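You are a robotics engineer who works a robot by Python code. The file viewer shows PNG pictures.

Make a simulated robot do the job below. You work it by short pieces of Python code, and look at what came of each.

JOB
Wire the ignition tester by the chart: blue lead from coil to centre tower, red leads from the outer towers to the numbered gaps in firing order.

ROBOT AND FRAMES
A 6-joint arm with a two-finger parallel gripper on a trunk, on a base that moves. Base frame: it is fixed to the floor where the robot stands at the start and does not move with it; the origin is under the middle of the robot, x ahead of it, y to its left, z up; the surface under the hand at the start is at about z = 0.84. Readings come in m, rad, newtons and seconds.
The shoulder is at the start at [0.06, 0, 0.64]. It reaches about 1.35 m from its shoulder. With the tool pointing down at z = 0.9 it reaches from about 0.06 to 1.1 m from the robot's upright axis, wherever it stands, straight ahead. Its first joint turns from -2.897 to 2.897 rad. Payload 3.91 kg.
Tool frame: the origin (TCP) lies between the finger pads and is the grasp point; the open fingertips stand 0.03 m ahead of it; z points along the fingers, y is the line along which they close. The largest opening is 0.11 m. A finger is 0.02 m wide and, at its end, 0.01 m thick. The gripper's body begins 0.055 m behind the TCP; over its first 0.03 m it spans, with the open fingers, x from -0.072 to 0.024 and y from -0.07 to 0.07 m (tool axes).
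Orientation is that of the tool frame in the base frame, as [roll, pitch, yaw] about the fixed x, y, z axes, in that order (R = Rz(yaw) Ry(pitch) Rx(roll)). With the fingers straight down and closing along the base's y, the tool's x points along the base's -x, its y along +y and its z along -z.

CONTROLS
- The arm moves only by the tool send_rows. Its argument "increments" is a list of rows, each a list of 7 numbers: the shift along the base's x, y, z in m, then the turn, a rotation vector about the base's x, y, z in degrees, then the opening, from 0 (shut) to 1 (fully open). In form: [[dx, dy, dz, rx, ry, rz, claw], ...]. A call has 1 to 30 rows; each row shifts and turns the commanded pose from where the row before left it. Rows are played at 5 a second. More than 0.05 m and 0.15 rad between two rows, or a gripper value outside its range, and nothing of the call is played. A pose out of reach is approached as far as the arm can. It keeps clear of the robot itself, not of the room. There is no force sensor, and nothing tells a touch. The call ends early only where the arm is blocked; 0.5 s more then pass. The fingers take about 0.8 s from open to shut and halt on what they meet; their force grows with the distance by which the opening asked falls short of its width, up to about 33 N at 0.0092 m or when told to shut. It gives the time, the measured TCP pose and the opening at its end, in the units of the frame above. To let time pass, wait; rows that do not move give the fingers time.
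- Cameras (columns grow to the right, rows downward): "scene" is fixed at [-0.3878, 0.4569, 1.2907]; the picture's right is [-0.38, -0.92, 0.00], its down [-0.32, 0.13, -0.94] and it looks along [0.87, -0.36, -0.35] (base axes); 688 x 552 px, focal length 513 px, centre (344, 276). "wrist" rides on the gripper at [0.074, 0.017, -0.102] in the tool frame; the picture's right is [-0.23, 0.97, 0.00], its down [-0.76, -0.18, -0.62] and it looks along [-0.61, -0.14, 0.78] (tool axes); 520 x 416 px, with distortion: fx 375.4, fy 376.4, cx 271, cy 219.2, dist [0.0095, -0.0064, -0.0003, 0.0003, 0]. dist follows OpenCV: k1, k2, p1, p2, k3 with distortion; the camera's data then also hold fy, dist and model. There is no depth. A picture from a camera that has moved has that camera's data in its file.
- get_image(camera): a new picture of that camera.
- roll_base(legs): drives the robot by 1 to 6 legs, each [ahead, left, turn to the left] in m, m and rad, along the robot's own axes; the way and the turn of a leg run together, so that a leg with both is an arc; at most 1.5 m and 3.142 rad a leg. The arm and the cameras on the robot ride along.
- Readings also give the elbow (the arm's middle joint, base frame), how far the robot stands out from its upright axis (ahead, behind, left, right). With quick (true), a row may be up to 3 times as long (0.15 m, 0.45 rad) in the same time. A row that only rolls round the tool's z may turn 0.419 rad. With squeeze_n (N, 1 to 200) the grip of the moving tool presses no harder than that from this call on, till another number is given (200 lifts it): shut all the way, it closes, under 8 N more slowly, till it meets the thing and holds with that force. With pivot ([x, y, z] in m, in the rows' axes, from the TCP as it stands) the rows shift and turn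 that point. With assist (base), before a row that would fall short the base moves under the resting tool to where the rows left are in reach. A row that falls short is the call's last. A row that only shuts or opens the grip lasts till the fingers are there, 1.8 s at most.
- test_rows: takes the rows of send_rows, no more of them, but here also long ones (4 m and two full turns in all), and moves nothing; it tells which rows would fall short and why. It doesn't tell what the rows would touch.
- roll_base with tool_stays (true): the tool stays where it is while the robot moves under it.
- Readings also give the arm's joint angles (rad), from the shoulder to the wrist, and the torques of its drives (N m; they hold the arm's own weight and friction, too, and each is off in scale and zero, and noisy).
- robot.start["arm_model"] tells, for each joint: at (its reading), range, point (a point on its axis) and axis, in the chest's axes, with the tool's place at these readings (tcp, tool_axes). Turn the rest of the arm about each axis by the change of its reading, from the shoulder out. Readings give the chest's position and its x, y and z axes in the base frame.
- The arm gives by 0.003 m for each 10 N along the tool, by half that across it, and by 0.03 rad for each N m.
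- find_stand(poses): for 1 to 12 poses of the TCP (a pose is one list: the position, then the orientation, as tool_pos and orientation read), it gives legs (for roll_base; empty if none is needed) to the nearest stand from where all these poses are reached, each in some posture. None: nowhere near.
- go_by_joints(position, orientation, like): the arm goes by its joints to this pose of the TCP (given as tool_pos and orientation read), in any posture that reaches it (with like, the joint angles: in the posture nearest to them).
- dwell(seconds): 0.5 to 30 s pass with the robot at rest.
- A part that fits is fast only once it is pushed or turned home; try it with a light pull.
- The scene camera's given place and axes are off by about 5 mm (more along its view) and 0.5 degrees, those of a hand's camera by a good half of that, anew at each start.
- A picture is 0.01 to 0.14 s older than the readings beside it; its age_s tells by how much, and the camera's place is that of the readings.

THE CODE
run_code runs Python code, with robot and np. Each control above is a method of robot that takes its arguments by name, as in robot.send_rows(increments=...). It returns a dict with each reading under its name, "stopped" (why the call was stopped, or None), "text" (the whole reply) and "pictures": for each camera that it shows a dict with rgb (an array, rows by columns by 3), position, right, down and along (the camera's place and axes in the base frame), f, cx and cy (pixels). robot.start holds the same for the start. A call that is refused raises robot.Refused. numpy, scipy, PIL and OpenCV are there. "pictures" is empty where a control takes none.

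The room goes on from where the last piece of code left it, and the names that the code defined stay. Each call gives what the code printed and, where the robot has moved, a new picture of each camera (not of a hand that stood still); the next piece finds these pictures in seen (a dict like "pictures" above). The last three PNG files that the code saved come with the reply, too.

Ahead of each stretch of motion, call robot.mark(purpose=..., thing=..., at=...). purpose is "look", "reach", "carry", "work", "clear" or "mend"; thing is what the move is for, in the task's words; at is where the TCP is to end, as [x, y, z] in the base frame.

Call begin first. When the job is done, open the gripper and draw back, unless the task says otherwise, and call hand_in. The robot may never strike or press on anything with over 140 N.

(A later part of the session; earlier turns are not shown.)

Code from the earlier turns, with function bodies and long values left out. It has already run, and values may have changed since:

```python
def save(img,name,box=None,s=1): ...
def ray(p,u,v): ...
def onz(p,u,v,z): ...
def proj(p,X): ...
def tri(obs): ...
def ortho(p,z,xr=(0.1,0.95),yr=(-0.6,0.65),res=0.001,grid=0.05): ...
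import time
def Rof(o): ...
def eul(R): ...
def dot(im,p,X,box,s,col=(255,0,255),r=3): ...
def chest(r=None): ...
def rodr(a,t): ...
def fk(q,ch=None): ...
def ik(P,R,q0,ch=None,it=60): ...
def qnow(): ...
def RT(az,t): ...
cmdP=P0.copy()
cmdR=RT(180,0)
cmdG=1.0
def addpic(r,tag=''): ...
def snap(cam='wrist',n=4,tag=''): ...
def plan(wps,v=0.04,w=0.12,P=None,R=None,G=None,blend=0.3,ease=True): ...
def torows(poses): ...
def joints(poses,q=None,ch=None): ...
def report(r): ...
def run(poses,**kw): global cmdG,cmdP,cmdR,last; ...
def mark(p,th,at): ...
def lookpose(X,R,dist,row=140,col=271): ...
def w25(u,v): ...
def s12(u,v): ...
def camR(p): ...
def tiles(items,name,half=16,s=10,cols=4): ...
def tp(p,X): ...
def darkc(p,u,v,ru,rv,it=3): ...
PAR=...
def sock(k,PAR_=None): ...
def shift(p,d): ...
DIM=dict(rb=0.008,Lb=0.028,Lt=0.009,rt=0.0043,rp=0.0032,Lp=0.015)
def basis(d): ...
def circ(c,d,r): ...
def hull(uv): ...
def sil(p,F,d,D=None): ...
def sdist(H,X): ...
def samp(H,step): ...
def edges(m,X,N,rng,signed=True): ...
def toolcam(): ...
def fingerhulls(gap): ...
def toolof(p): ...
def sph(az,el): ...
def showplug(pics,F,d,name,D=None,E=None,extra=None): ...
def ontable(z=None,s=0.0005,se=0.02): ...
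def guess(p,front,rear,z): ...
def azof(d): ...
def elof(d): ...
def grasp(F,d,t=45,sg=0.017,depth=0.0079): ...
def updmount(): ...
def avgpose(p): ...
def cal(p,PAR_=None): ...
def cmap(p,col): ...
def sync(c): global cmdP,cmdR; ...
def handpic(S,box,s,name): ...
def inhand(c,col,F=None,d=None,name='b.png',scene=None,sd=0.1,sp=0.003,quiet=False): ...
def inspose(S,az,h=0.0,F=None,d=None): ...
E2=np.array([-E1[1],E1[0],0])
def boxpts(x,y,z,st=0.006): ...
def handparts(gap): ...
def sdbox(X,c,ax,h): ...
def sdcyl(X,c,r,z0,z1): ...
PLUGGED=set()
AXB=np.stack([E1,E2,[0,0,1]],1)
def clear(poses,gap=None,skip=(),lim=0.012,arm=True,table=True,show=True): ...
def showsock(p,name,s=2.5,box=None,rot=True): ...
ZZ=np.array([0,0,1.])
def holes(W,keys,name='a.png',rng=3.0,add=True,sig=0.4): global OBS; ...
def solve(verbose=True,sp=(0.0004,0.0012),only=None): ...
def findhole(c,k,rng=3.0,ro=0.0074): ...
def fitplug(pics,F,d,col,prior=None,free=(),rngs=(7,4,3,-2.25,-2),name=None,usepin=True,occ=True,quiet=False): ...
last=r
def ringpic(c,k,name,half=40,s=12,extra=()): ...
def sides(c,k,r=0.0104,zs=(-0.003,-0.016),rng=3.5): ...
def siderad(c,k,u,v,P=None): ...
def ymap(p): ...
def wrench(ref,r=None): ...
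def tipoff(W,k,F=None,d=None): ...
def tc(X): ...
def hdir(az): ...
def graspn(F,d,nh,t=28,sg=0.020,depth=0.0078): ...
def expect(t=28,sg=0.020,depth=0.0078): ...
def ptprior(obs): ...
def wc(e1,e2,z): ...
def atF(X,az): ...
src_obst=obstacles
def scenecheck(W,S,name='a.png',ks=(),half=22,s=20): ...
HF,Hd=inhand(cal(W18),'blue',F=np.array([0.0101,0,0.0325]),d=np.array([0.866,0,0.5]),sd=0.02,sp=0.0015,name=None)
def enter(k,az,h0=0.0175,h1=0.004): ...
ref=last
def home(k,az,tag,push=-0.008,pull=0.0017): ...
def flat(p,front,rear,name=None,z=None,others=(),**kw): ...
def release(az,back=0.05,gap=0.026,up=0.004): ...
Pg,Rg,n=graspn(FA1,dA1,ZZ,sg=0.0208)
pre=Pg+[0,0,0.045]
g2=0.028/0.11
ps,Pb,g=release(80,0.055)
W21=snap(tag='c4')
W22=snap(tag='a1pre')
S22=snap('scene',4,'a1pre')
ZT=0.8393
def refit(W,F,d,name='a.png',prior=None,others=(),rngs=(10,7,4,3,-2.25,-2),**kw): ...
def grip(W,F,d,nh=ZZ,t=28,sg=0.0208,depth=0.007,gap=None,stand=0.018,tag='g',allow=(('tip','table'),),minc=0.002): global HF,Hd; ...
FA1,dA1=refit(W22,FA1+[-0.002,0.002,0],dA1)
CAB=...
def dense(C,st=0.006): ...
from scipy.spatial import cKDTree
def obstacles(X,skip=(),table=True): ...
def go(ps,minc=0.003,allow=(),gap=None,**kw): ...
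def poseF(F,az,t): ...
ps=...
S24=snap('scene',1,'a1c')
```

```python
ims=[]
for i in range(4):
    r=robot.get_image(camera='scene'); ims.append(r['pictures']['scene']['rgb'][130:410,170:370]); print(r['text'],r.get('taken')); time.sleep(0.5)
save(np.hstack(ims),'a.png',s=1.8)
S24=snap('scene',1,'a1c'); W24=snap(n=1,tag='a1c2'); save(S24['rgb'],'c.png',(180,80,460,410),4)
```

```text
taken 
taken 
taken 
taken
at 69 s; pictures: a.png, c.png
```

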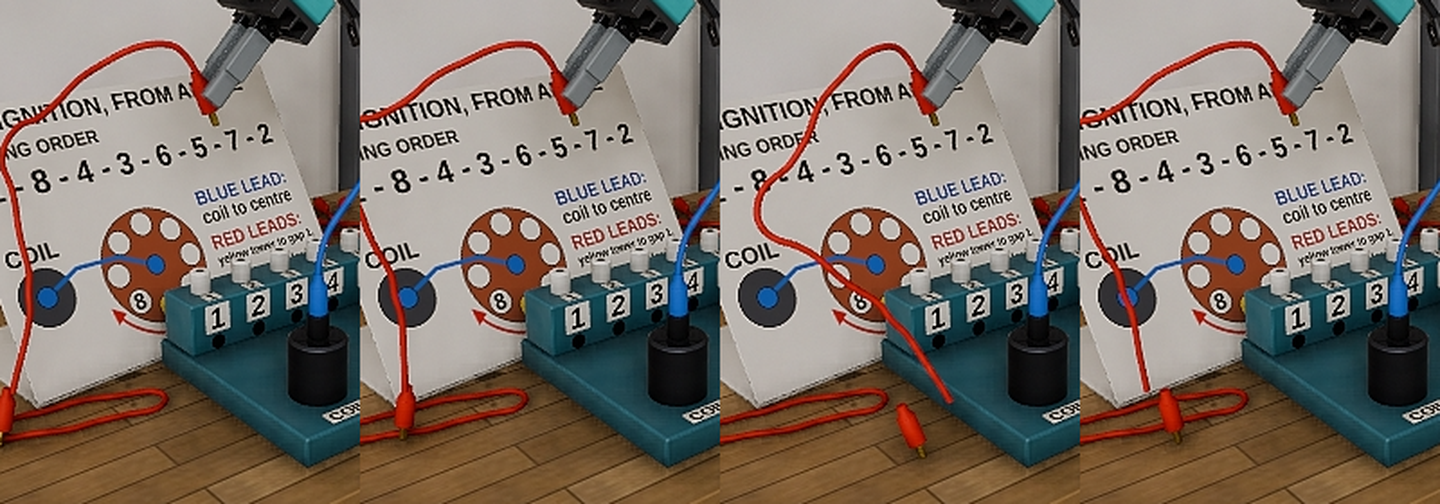

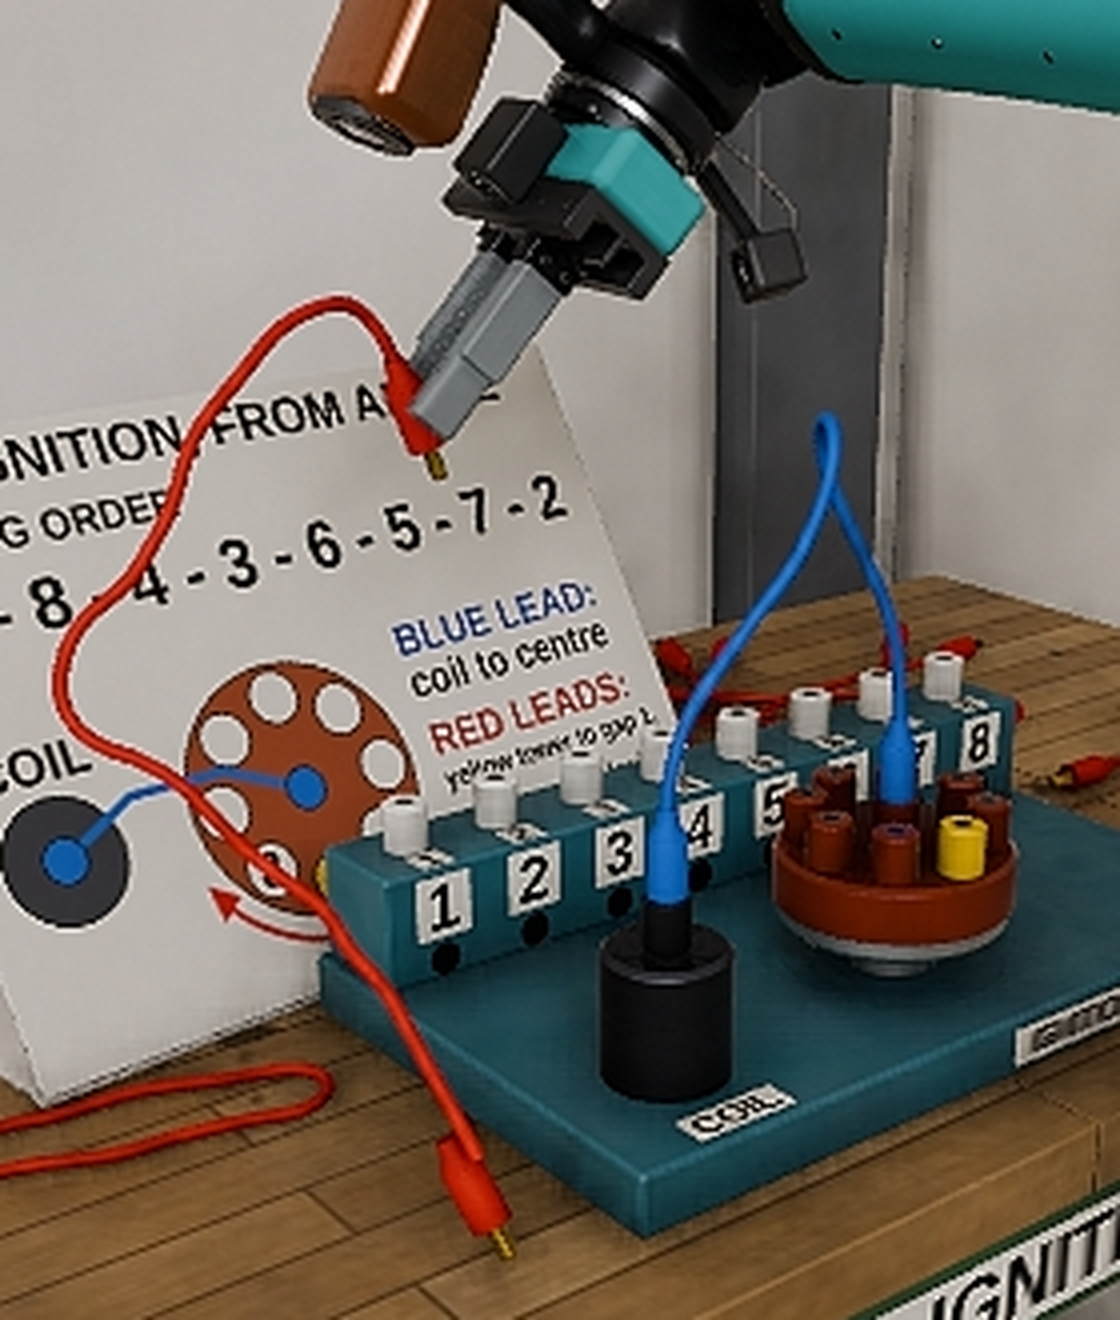

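```python
def onplane(p,u,v,X0,n):
    o,d=ray(p,u,v); return o+d*((np.array(X0)-o)@n)/(d@n)
s=cal(S24)
nb=np.cross(sock('K')-sock('C'),ZZ)
CAB['blue']=np.array([onplane(s,180+u/4,80+v/4,sock('C'),nb) for u,v in[(667,812),(690,715),(770,610),(825,500),(828,415),(845,520),(890,610),(897,730)]]); print(np.array([tc(x) for x in CAB['blue']]))
HF,Hd=inhand(cal(W24),'red',sd=0.03,sp=0.0015,name='a.png')
AZ=258
Ph,Rh=inspose(sock('G6'),AZ,0.030)
ps=plan([(*poseF(wc(-0.08,0.13,1.16),275,-50),0),(*poseF(wc(0.0,0.138,1.09),266,-57),0),(*poseF(wc(0.062,0.138,1.02),260,-60),0),(Ph,Rh,0)],v=0.018,w=0.1)
print(np.degrees(joints(ps)).round(0)[[0,-1]]); clear(ps,lim=0.03)
r=go(ps)
W25=snap(n=3,tag='g6a'); S25=snap('scene',1,'g6a'); save(S25['rgb'],'c.png',(250,130,500,390),5); showsock(cal(W25),'b.png')
```

```text
[[-0.148 -0.02   0.034]
 [-0.135 -0.018  0.072]
 [-0.088 -0.012  0.105]
 [-0.056 -0.007  0.145]
 [-0.055 -0.007  0.18 ]
 [-0.042 -0.006  0.134]
 [-0.009 -0.001  0.089]
 [-0.001 -0.     0.031]]
plug F [0.3976 0.2379 1.1213] d [ 0.0541 -0.3274 -0.9433] az -80.6 el -70.6 n 125 rms 0.21 {}
in hand F [0.0107 0.0001 0.034 ] d [ 0.877  -0.0062  0.4804] angle 28.7 tip [ 0.0238 -0.      0.0411]
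[[  -8.   -2.   89.   43.   92.  -88.]
 [  18.    7.  101.   61.   87. -108.]]
close: 
close: 
t 77.5 stopped None pos [ 0.5147 -0.0235  1.0039] err mm [ 0.  -0.6 -0.1] rot err deg [0.14 0.02 0.35] gap 0.0154 q [  18.    6.  101.   61.   87. -108.]
at 78 s; pictures: scene, wrist, a.png, c.png, b.png
```

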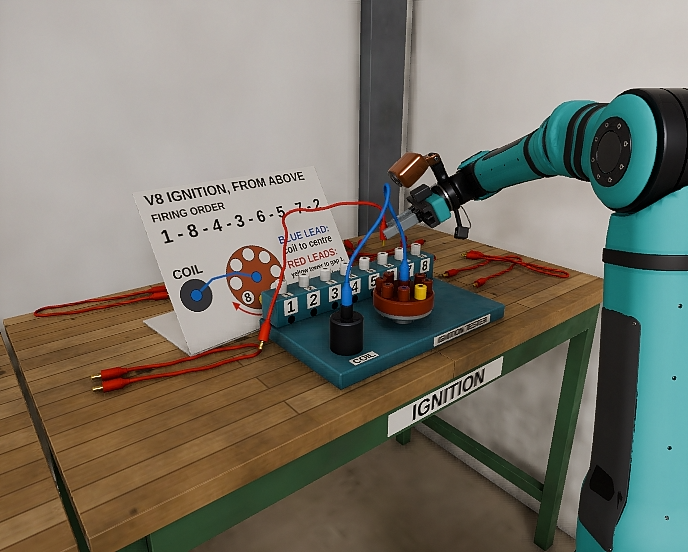

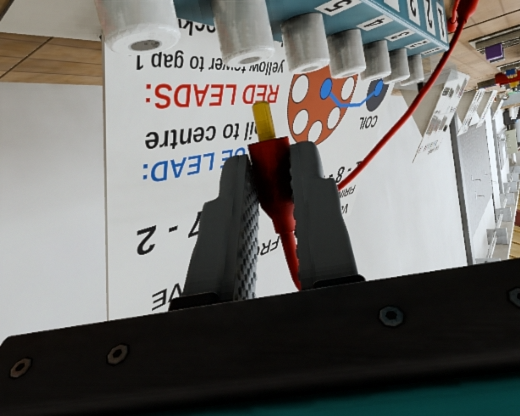

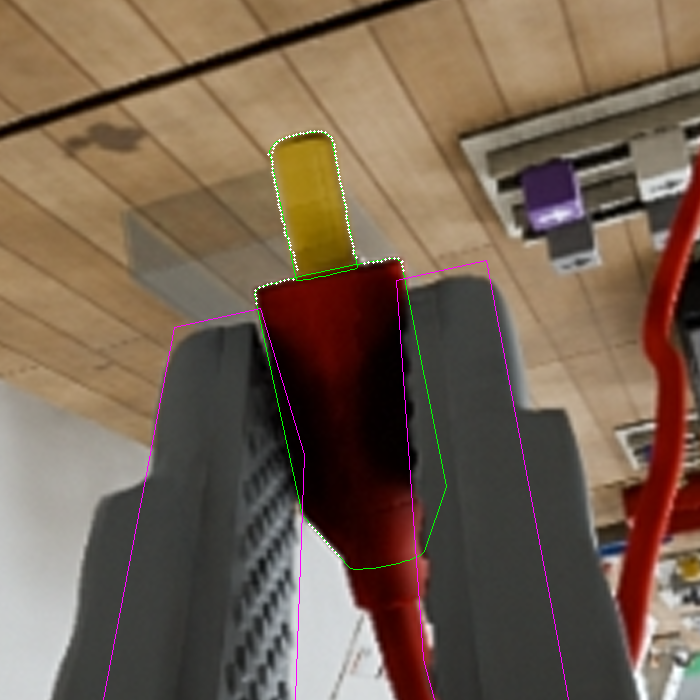

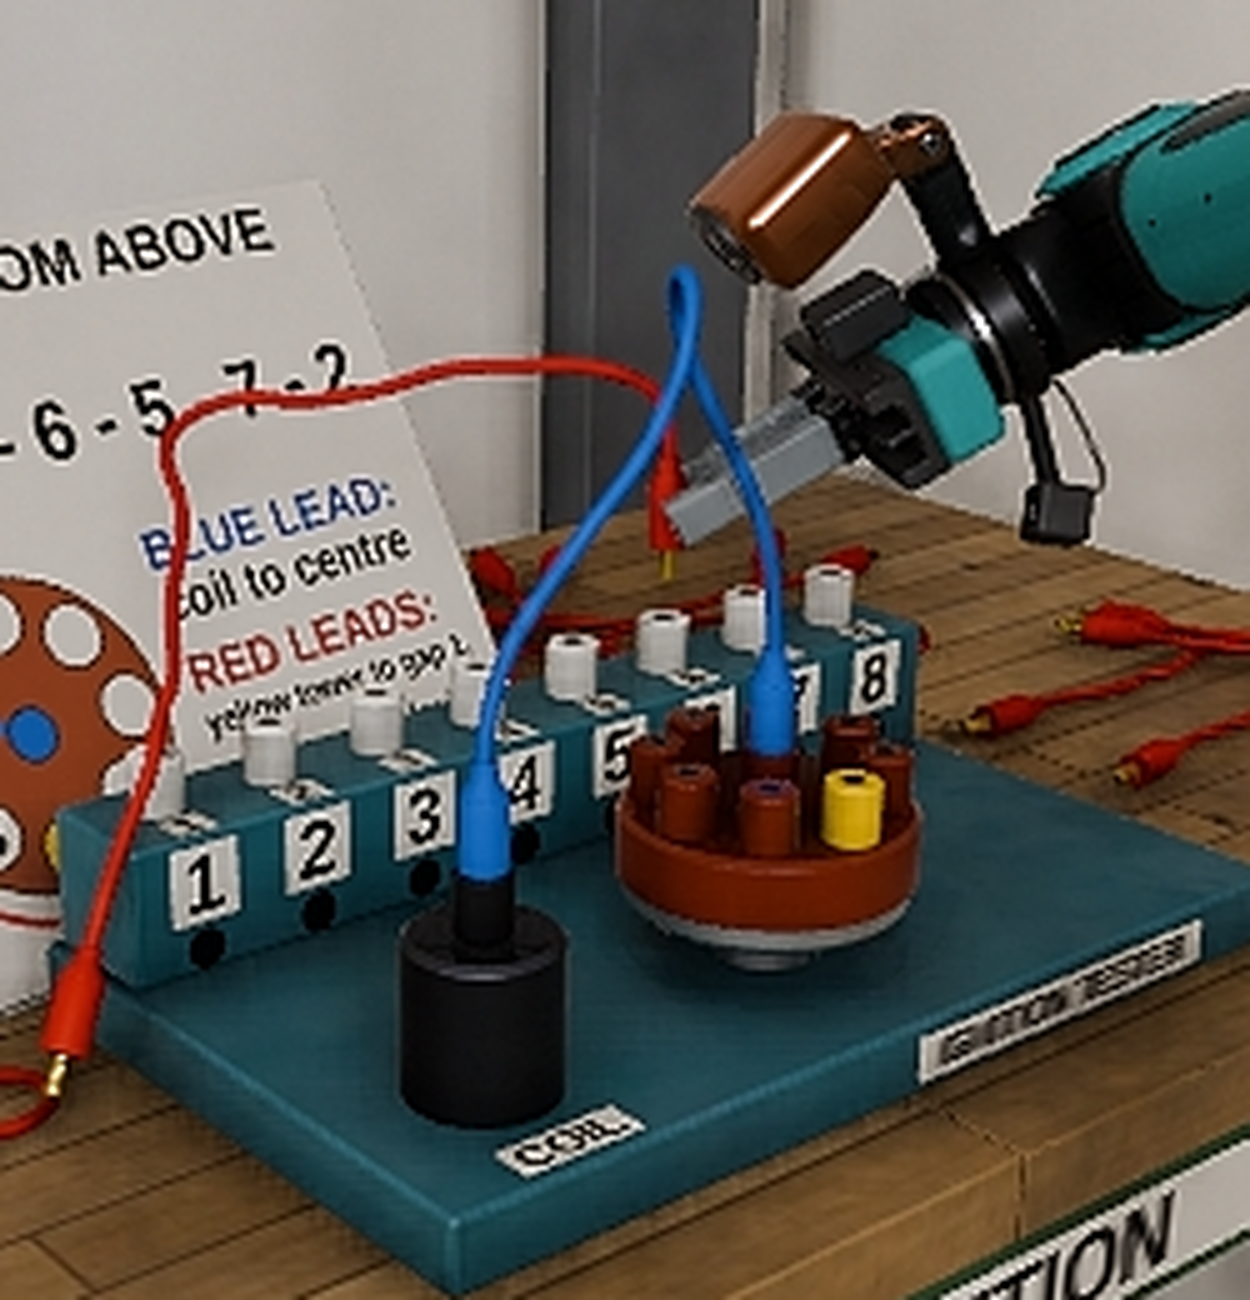

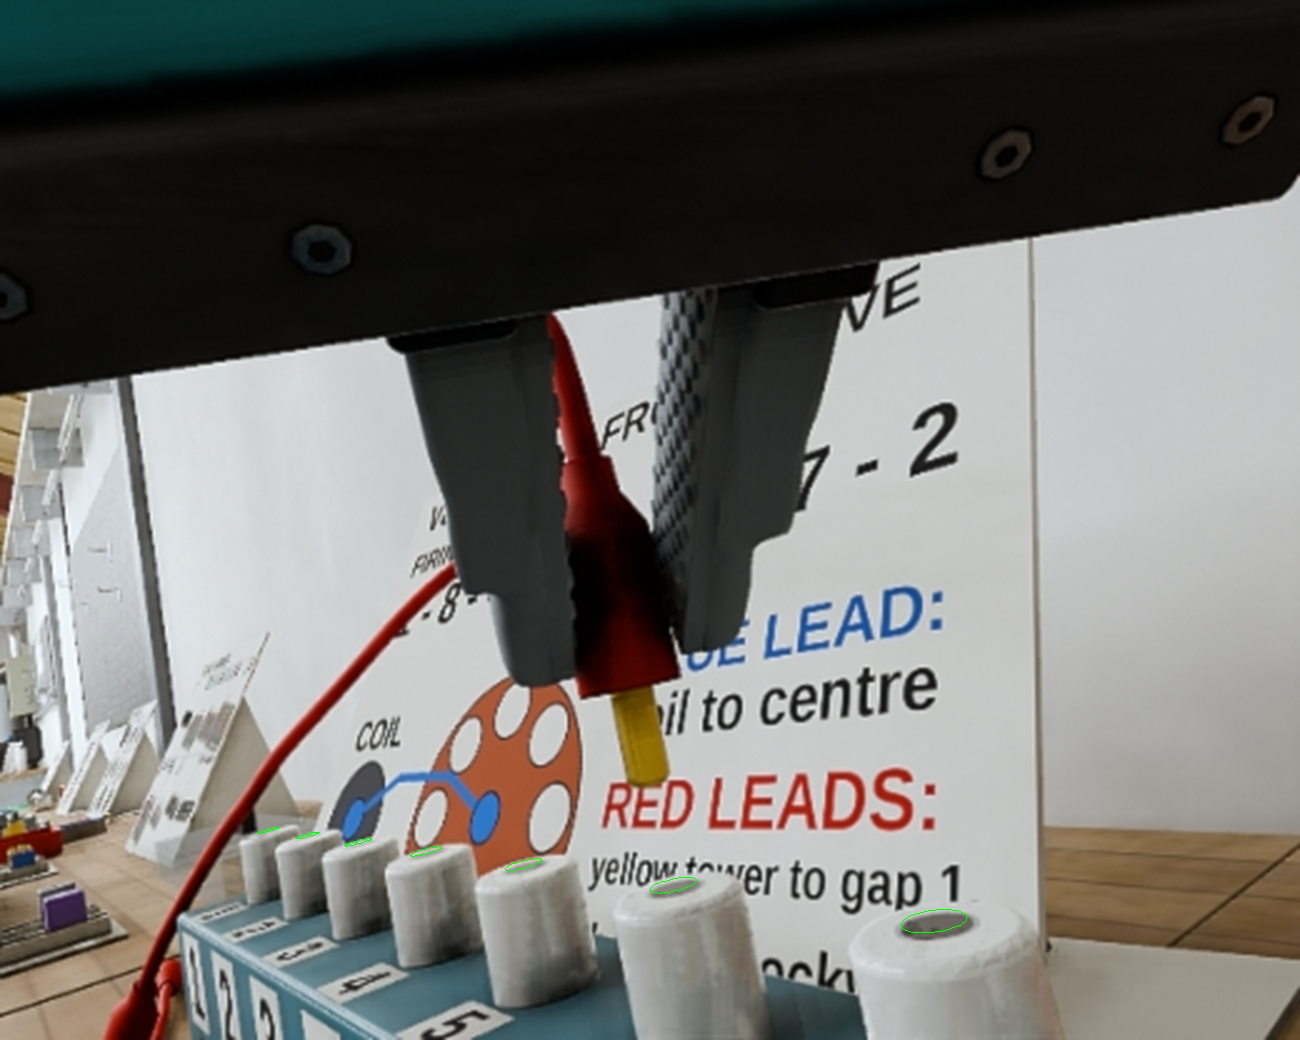

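```python
holes(W25,['G7','G6','G5','G4'],rng=3.5,sig=0.3,name='a.png'); solve(0); solve(1,only=['c_g6a']); print(PAR['gap'])
HF,Hd=inhand(cal(W25),'red',sd=0.02,sp=0.001,name='b.png'); tipoff(W25,'G6')
S25b=snap('scene',5,'g6a'); scenecheck(W25,S25b,'c.png',ks=['G5','G6','G7'])
```

```text
G7 [-1.  -2.2] 0.03; G6 [-0.9 -1.7] 0.03; G5 [-0.9 -1.3] 0.08; G4 [-0.7 -1.2] 0.19; 
wrist g6a G7(-0.1,0.0) G6(0.0,0.1) G5(0.1,-0.0) G4(-0.0,0.1)
c_g6a [ 0.0001  0.0004 -0.     -0.0006  0.0004  0.0002] +- [0.2 0.2 0.3 0.9 1.  1.1]
[ 0.4499  0.2403  0.9481 -1.2867  0.0498]
plug F [0.5189 0.0004 0.9794] d [-0.0048 -0.0093 -0.9999] az -117.3 el -89.4 n 125 rms 0.22 {}
in hand F [0.0108 0.0001 0.0338] d [ 0.8827 -0.0038  0.4699] angle 28.0 tip [0.0239 0.     0.0408]
G6 tip - hole mm [-0.9 -1.  16.4] face z 31.3 axis [-0.005 -0.009 -1.   ]
at 78 s; pictures: a.png, b.png, c.png
```

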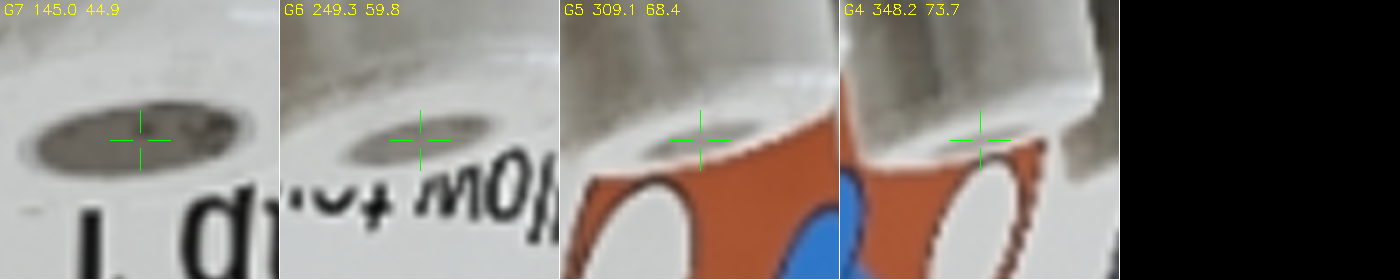

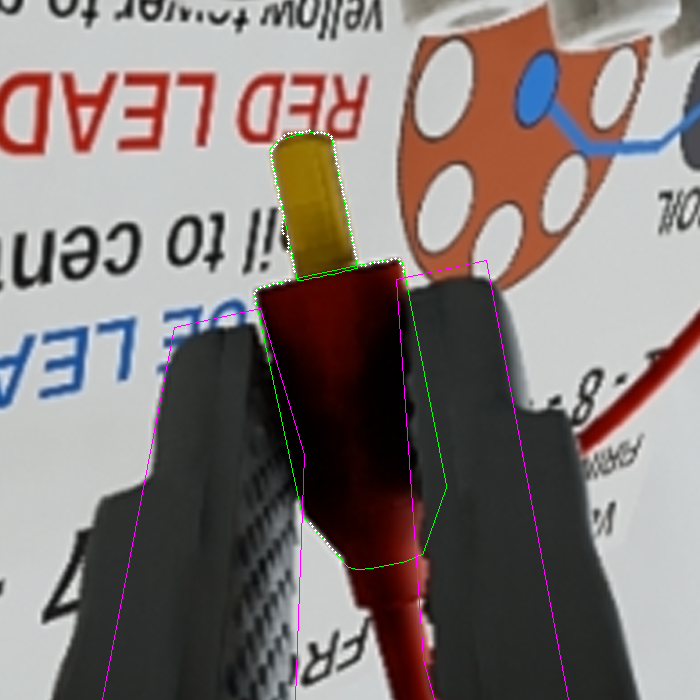

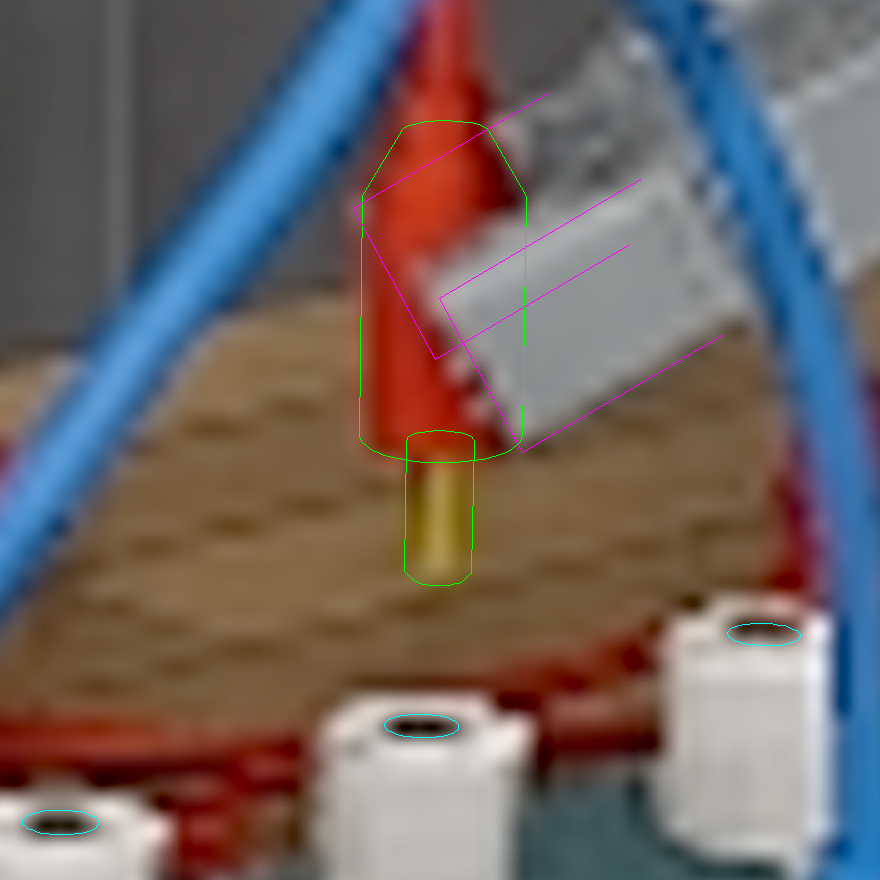

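```python
def faceh(k):
    return (np.array(last['tool_pos'])+Rof(last['orientation'])@HF-sock(k))[2]
def insert(W,k,az,tag,what,allow=(),minc=0.002):
    global ref
    ref=last; sync(cal(W))
    mark('work',what,inspose(sock(k),az,0)[0])
    go(enter(k,az),allow=allow,minc=minc); print('force',wrench(ref),'face mm %.1f'%(faceh(k)*1000))
    if faceh(k)>0.0095:
        Wx=snap(tag=tag+'x'); tipoff(Wx,k); c=cal(Wx); Pt,Rt=toolof(c); ringpic(c,k,'b.png',extra=sil(c,Pt+Rt@HF,Rt@Hd)); print('NOT IN'); return None
    return home(k,az,tag)
W26=insert(W25,'G6',AZ,'g6b','red lead into gap 6')
S26=snap('scene',3,'g6b'); save(S26['rgb'],'c.png',(200,150,450,400),5)
```

```text
sync [-0.4 -0.7  1. ] [0.11 0.   0.35]
close: tip-G6 6.8@8
t 79.8 stopped None pos [ 0.5146 -0.0237  0.9789] err mm [-0.2 -0.8  1.4] rot err deg [ 0.27  0.04 -0.14] gap 0.0154 q [  18.    7.  103.   62.   86. -110.]
force [-0.1  2.2  5.9] face mm 5.5
t 80.9 stopped None pos [ 0.514  -0.023   0.9728] err mm [-0.8 -0.1  7.3] rot err deg [ 0.72 -0.31 -0.14] gap 0.0154 q [  18.    7.  104.   63.   85. -111.]
force [ 3.5  4.5 22.7]
G6 tip - hole mm [ -0.6   0.1 -15.1] face z -0.2 axis [ 0.006  0.012 -1.   ]
t 81.6 stopped None pos [ 0.5143 -0.0227  0.9732] err mm [-0.5  0.2 -2. ] rot err deg [ 0.18  0.19 -0.06] gap 0.0154 q [  18.    7.  103.   62.   85. -111.]
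force [-1.5  1.8 -2.5]
G6 tip - hole mm [  0.8   0.2 -15. ] face z -0.1 axis [-0.004  0.004 -1.   ]
at 82 s; pictures: scene, wrist, b.png, c.png
```

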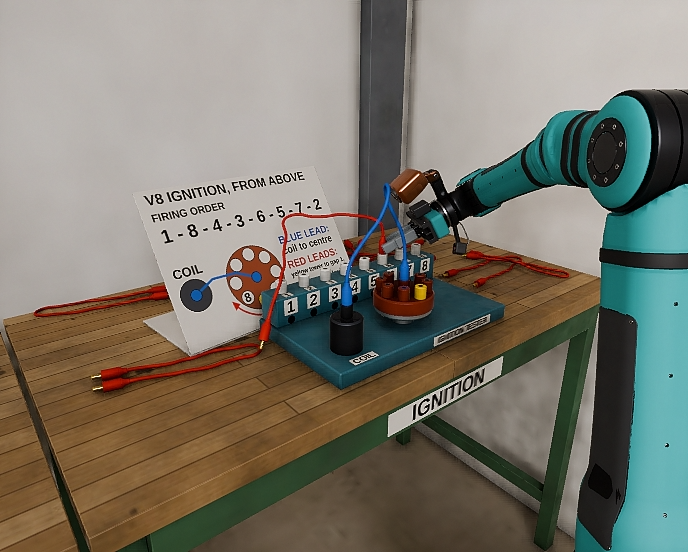

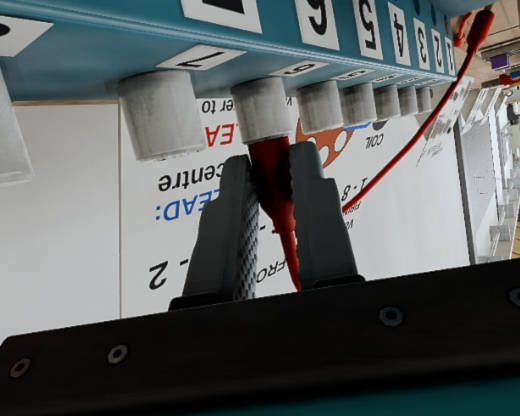

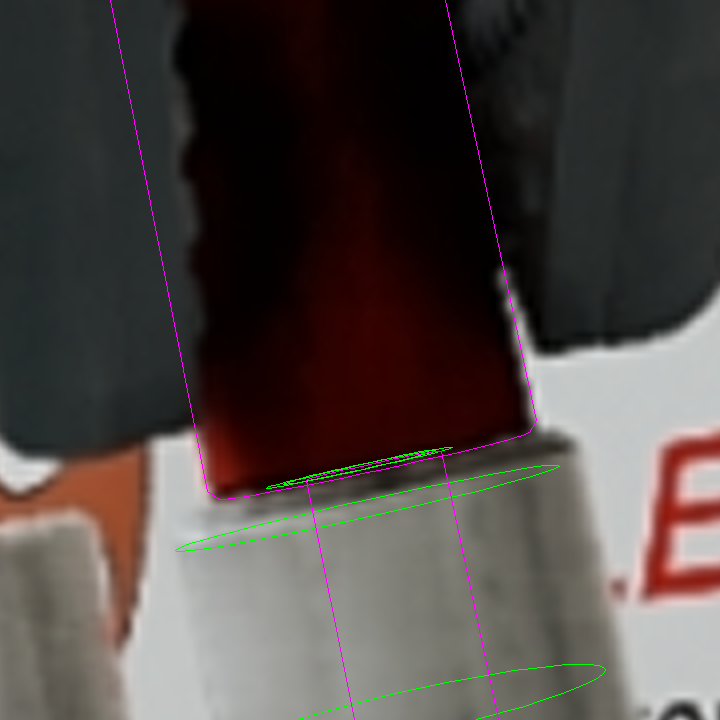

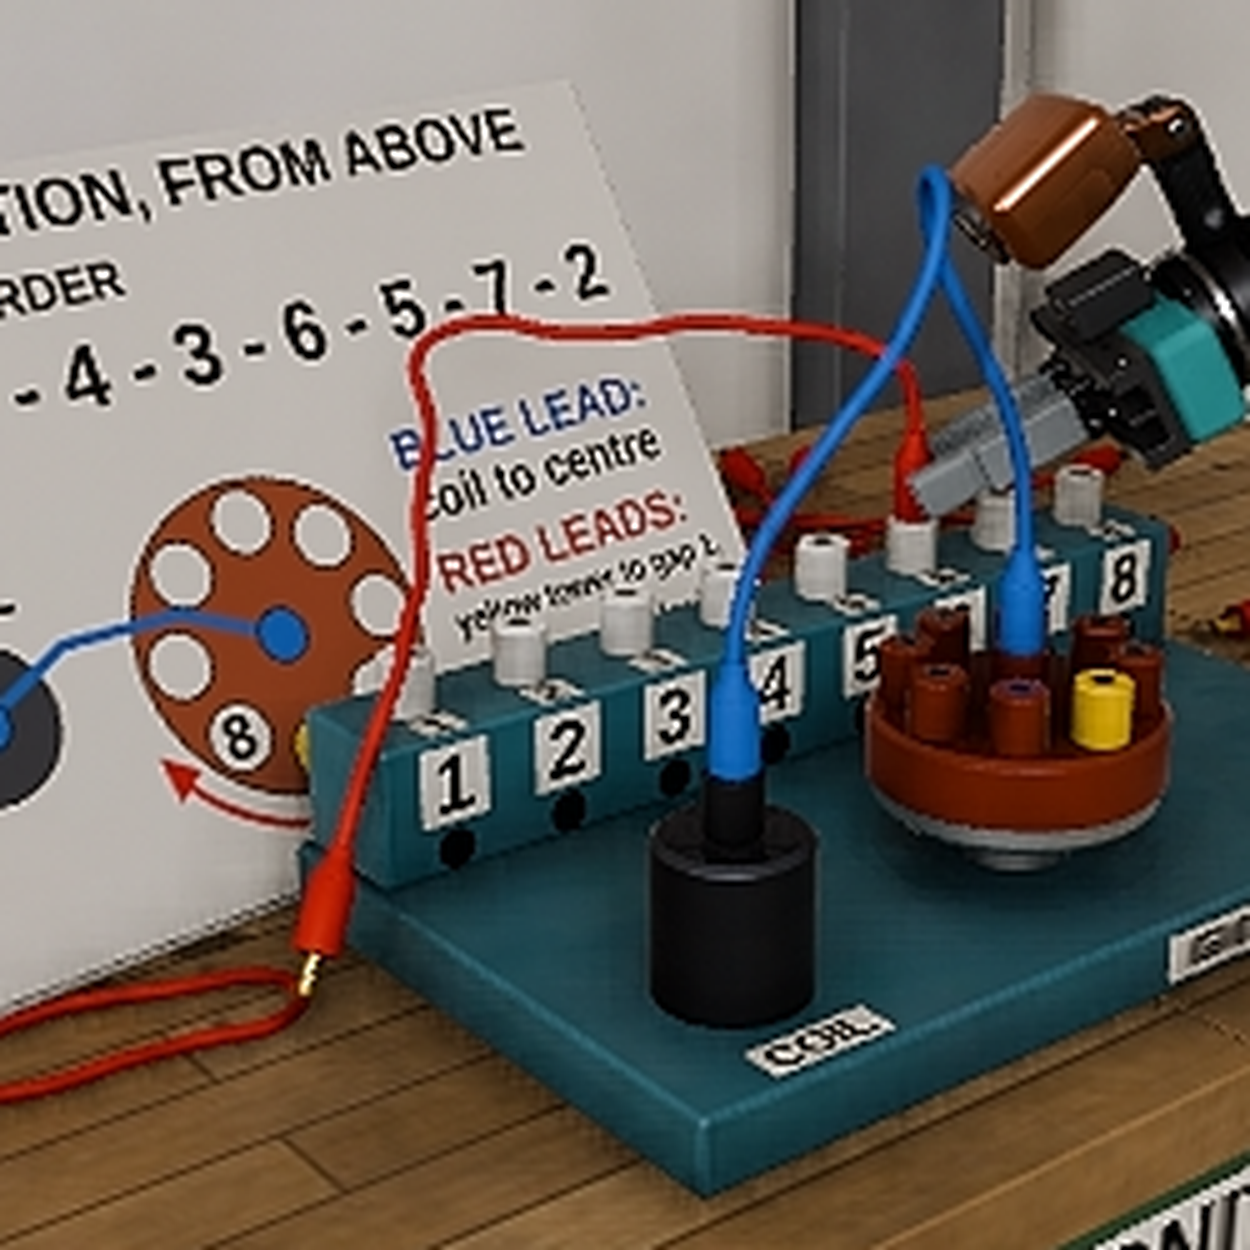

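```python
PLUGGED.add('G6'); c=cal(W26); s=cal(S26)
save(W26['rgb'],'b.png',(430,0,520,90),8)
Ba,e=tri([(c,471.5,52),(s,268.5,320)]); print(Ba,e)
tip=onz(s,260.8,349,ZT+0.002); print(tip,np.linalg.norm(tip-Ba))
d=(tip-Ba)/np.linalg.norm(tip-Ba)
F2,d2,_=fitplug([c,s],Ba+d*0.039,d,'red',ptprior([(s,-0.015,260.8,348.5,0.5),(s,0.039,268.5,320,0.7)]),name='a.png',rngs=(4,3,-2.25),usepin=False); print(tc(F2),F2+d2*0.015)
```

```text
[0.3954 0.2802 0.9013] [array([ 0.9, -2. ]), array([-0.4, -1. ])]
[0.4039 0.2947 0.8413] 0.06231171313382203
plug F [0.3994 0.2916 0.8604] d [-0.1075  0.3176 -0.9421] az 108.7 el -70.4 n 47 rms 0.38 {}
[-0.238  0.105 -0.09 ] [0.3978 0.2963 0.8462]
at 82 s; pictures: b.png, a.png
```

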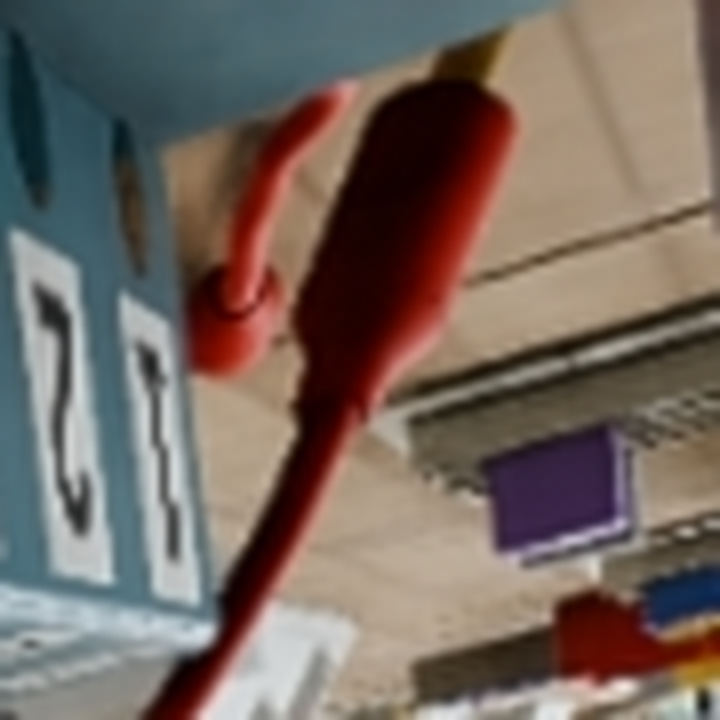

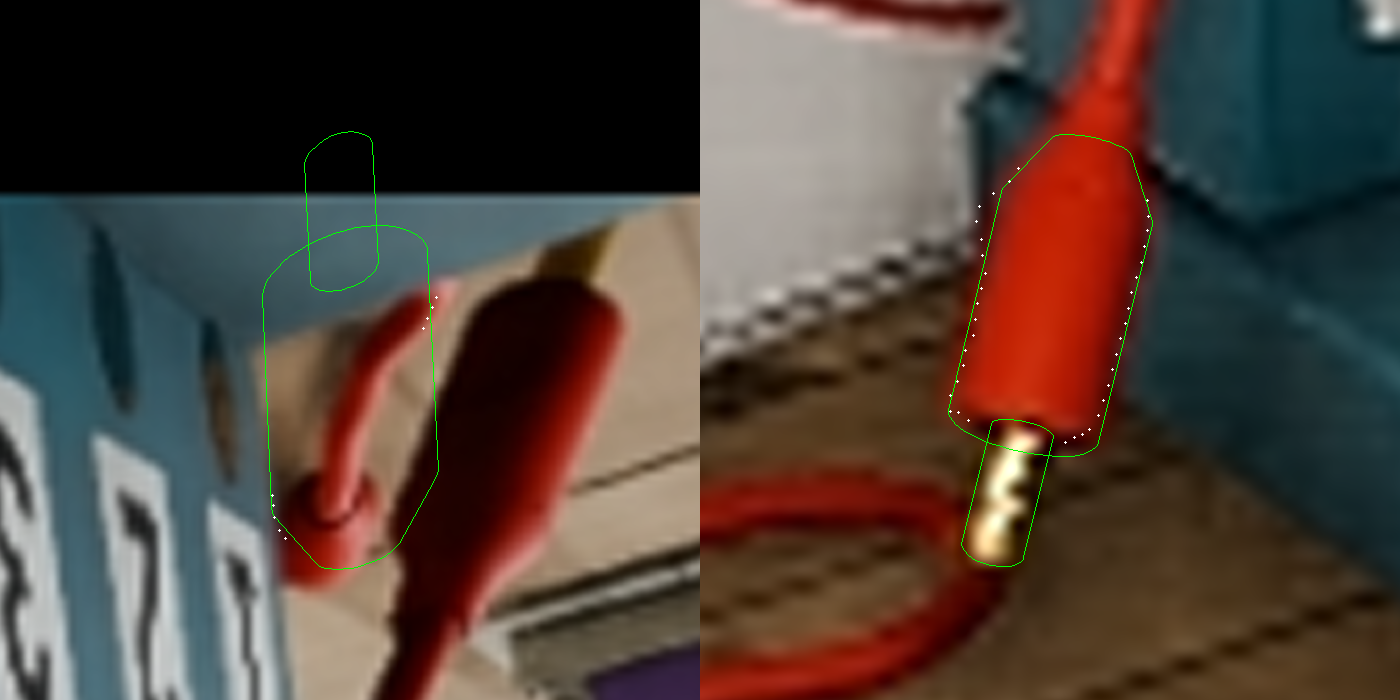

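```python
def plug2(pa,fa,na,pb,fb,nb,name='a.png',rngs=(4,3,-2.25),sg=0.8,**kw):
    F,e=tri([(pa,*fa),(pb,*fb)]); B,e2=tri([(pa,*na),(pb,*nb)]); print('len %.4f'%np.linalg.norm(F-B),e,e2); d=(F-B)/np.linalg.norm(F-B)
    pr=ptprior([(pa,0,*fa,sg*2),(pb,0,*fb,sg),(pa,0.0392,*na,sg*2),(pb,0.0392,*nb,sg)])
    F,d,_=fitplug([pa,pb],(F+B)/2+d*0.0196,d,'red',pr,name=name,rngs=rngs,**kw); print('tester coords',tc(F),'tip',F+d*DIM['Lp']); return F,d
F2,d2=plug2(c,(486,14),(471.5,51),s,(263.3,338.3),(268.5,320),usepin=False)
CAB['A']=np.array([sock('G6')+[0,0,0.04],sock('G6')+[-0.004,0.01,0.08],onplane(s,330,215,sock('G6')-E2*0.01,E2),onplane(s,288,214,sock('G6')-E2*0.02,E2),onplane(s,284,265,sock('G6')-E2*0.03,E2),F2-d2*0.08]); print(np.array([tc(x) for x in CAB['A']]))
for az in(130,150,170):
    Pg,Rg,n=graspn(F2,d2,hdir(az),sg=0.0208,depth=0.008); print(az,n,np.degrees(joints([(Pg,Rg,0)],q=np.radians([-40,5,110,-50,70,90]))).round(0)); clear([(Pg,Rg,0.27),(Pg+n*0.04,Rg,0.27)],lim=0.03,arm=False)
```

```text
len 0.0352 [array([-1.,  2.]), array([0.4, 0.9])] [array([ 0.7, -1.6]), array([-0.3, -0.7])]
plug F [0.3792 0.2964 0.8716] d [-0.4618  0.4357 -0.7726] az 136.7 el -50.6 n 103 rms 0.31 {}
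tester coords [-0.248  0.087 -0.079] tip [0.3723 0.3029 0.8601]
[[ 0.074  0.14   0.037]
 [ 0.064  0.139  0.077]
 [-0.068  0.13   0.103]
 [-0.166  0.12   0.122]
 [-0.184  0.11   0.037]
 [-0.204  0.112 -0.017]]
130 [-0.453   0.633   0.6278] [[-37.   3. 106. -24.  77.  93.]]
close: orange-~A -1.4@0, tip-base 21.4@0, orange-G1 22.4@0
150 [-0.7385  0.2935  0.607 ] [[-35.  -5. 115. -22.  52.  79.]]
close: orange-~A -1.5@0, tip-base 13.5@0, orange-G1 24.2@0
170 [-0.8727 -0.0678  0.4835] [[-30. -10. 123.  -6.  30.  50.]]
close: orange-~A -2.1@0, tip-base 11.1@0, body-coil 13.6@0, body-plugK 13.8@1, finger-base 17.2@0, body-K 20.2@1, body-~blue 20.9@1, orange-G1 21.4@0, wrist-~blue 23.6@0, orange-plugK 24.9@1, tip-table 25.3@0, tip-bar 25.7@0, wrist-plugK 26.4@0, orange-~blue 29.7@1
at 82 s; pictures: a.png
```

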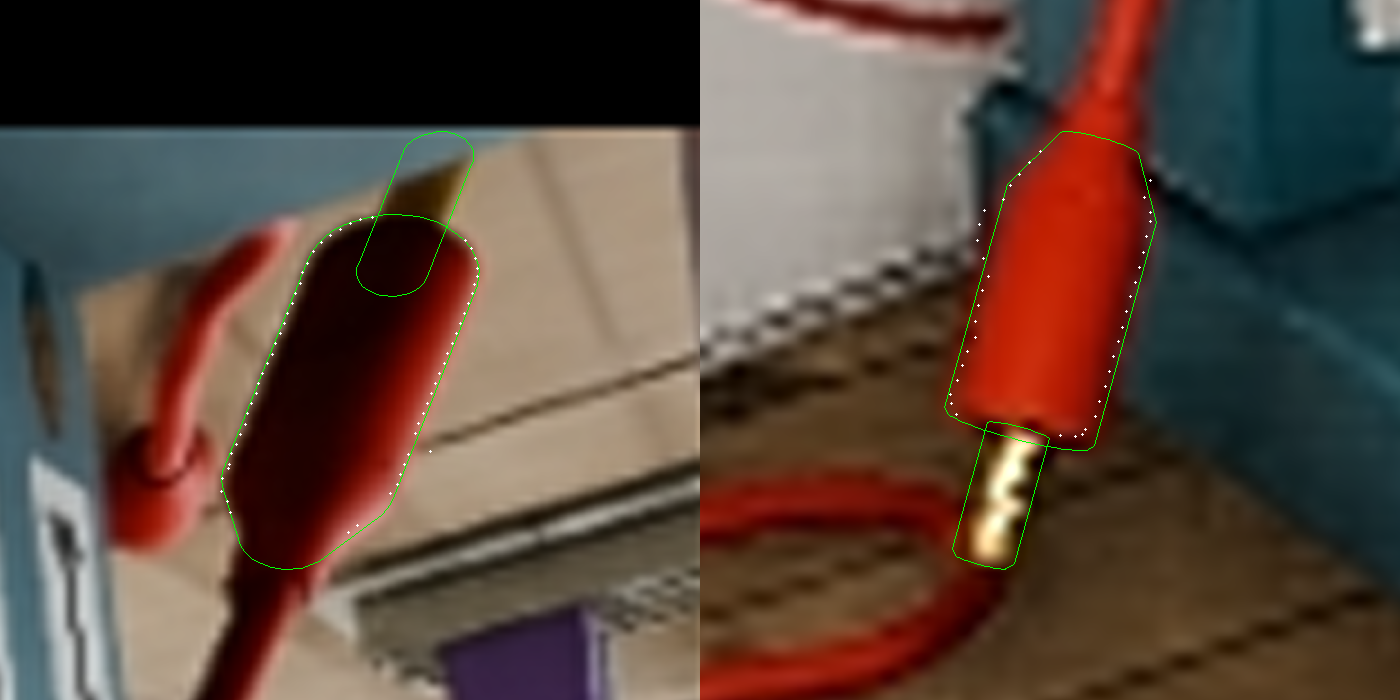

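```python
def dense2(C,st=0.5):
    C=np.array(C,float); S=np.r_[0,np.cumsum(np.linalg.norm(np.diff(C,axis=0),axis=1))]; t=np.arange(0,S[-1],st); return np.stack([np.interp(t,S,C[:,i]) for i in range(2)],1)
def trace(pa,A,pb,B):
    B=dense2(B); RB=np.array([ray(pb,*b)[1] for b in B]); out=[]
    for a in A:
        o,d=ray(pa,*a); n=np.cross(d,pb['position']-o); n/=np.linalg.norm(n); e=RB@n; i=np.where(e[:-1]*e[1:]<=0)[0]
        out.append([tri([(pa,*a),(pb,*B[j])])[0] for j in i])
    return out
for a,x in zip([0]*9,trace(s,[(269,318),(274,300),(280,283),(283,268),(285,240),(284,222),(295,214)],c,[(471.5,51),(464,68),(458,79),(440,106),(420,137),(395,163),(365,192),(343,212)])): print([tc(y) for y in x])
save(W26['rgb'],'b.png',(330,0,520,230),5)
```

```text
[array([-0.226,  0.098, -0.049])]
[array([-0.207,  0.111, -0.024])]
[array([-0.184,  0.126, -0.002])]
[array([-0.168,  0.141,  0.018])]
[array([-0.135,  0.184,  0.055])]
[]
[]
at 82 s; pictures: b.png
```

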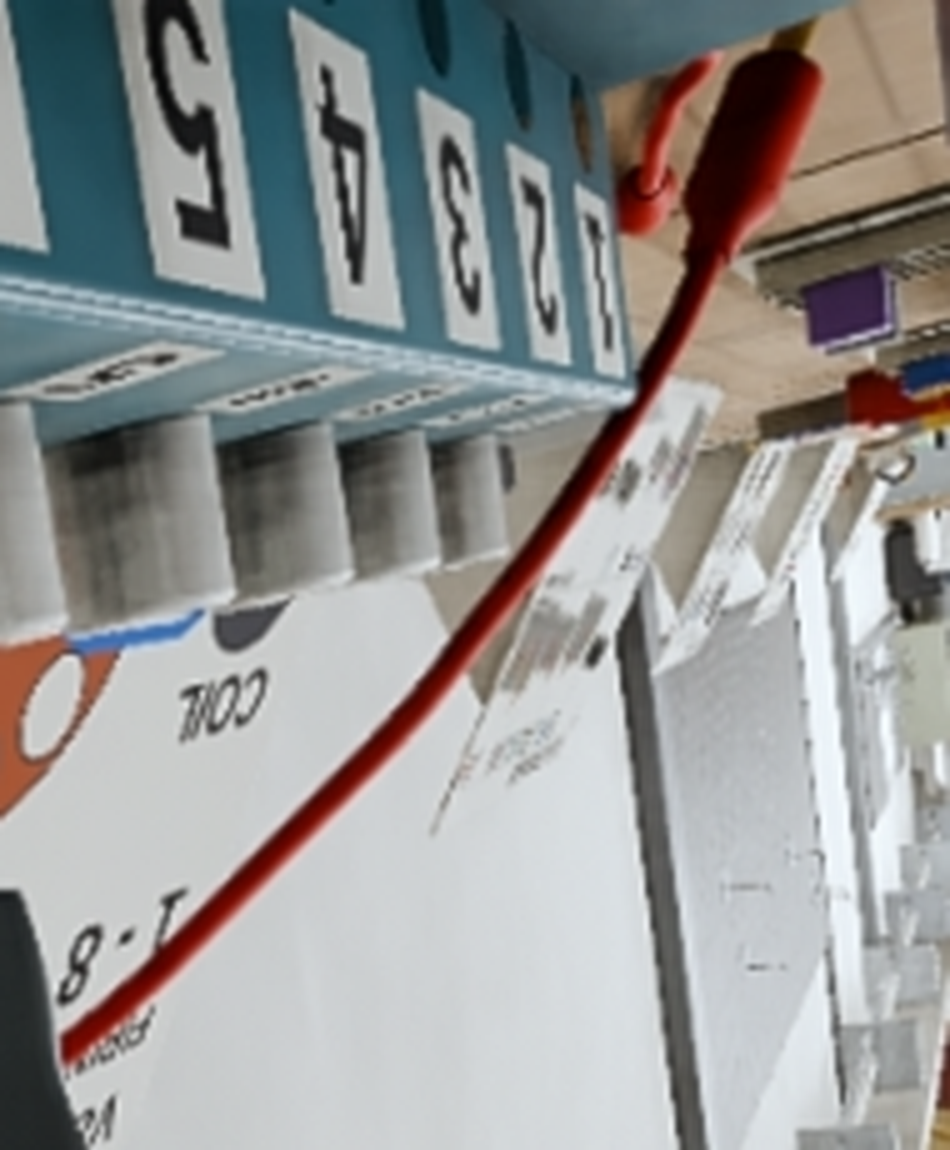

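```python
CAB['A']=np.array([sock('G6')+[0,0,0.04],sock('G6')+[0.0,0.01,0.075],wc(-0.02,0.19,1.04),wc(-0.10,0.22,1.04),wc(-0.135,0.184,1.006),wc(-0.184,0.126,0.949),F2-d2*0.04])
def leave(k,az,nxt,back=0.045,gap=0.026,v=0.03,w=0.135,what='',allow=(),up=0.006,doit=True):
    ps,Pb,g=release(az,back,gap,up)
    ps+=plan([(Pb,cmdR,g)],P=ps[-1][0],G=g,v=0.016,ease=False)
    if nxt: ps+=plan(nxt,P=Pb,G=g,v=v,w=w,ease=False)
    return ps
Pg,Rg,n=graspn(F2,d2,hdir(135),sg=0.0208,depth=0.008); pre=Pg+n*0.045; g2=0.034/0.11
ps=leave('G6',258,None)
ps2=plan([(np.array([0.49,-0.07,1.10]),RT(245,-48),g2),(np.array([0.43,0.08,1.2]),RT(205,-30),g2),(np.array([0.37,0.27,1.12]),RT(160,-22),g2),(pre+n*0.03+[0,0,0.03],Rg,g2),(pre,Rg,g2)],P=ps[-1][0],G=ps[-1][2],v=0.04,w=0.14)
print(len(ps),len(ps2)); print(np.degrees(joints(ps+ps2)).round(0)[::3]); clear(ps+ps2,lim=0.03)
```

```text
5 21
[[  18.    7.  103.   62.   85. -111.]
 [  21.    8.  103.   61.   88. -112.]
 [  21.    4.   99.   55.   86. -102.]
 [  16.   -3.   94.   42.   77.  -76.]
 [   2.   -9.   91.   21.   71.  -38.]
 [ -14.  -10.   92.   -1.   71.    3.]
 [ -29.   -8.   93.  -15.   77.   43.]
 [ -39.   -4.   98.  -22.   80.   73.]
 [ -41.   -0.  105.  -23.   77.   92.]]
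close: tip-plugG6 -1.0@0, tip-G6 3.3@0, tip-G7 7.4@3, finger-plugG6 9.9@0, tip-~A 13.3@0, finger-~A 16.2@0, finger-G7 17.0@2, finger-G6 22.3@0, finger-G8 26.3@4, tip-bar 28.3@1, tip-G8 29.3@4
at 82 s; pictures: none, as the robot has not moved
```

```python
mark('clear','red lead in gap 6',ps[-1][0]); go(ps,allow=[('tip','plugG6'),('tip','G6')])
Wx=snap(n=1,tag='g6c')
mark('reach','red lead for gap 6, second plug',Pg); go(ps2)
W27=snap(n=2,tag='a2pre'); S27=snap('scene',2,'a2pre')
showplug([cal(W27),cal(S27)],F2,d2,'a.png')
```

```text
close: tip-plugG6 -1.0@0, tip-G6 3.3@0, tip-G7 7.4@3, finger-plugG6 9.9@0
t 83.5 stopped None pos [ 0.5056 -0.0681  0.98  ] err mm [ 0.2 -1.1 -0. ] rot err deg [-0.19 -0.17 -0.07] gap 0.0257 q [  22.    8.  102.   60.   89. -112.]
close: 
t 88.8 stopped None pos [0.3549 0.3219 0.936 ] err mm [ 0.1 -1.   1.5] rot err deg [-0.04  0.47 -0.04] gap 0.0333 q [-40.   0. 106. -23.  75.  92.]
at 89 s; pictures: scene, wrist, a.png
```

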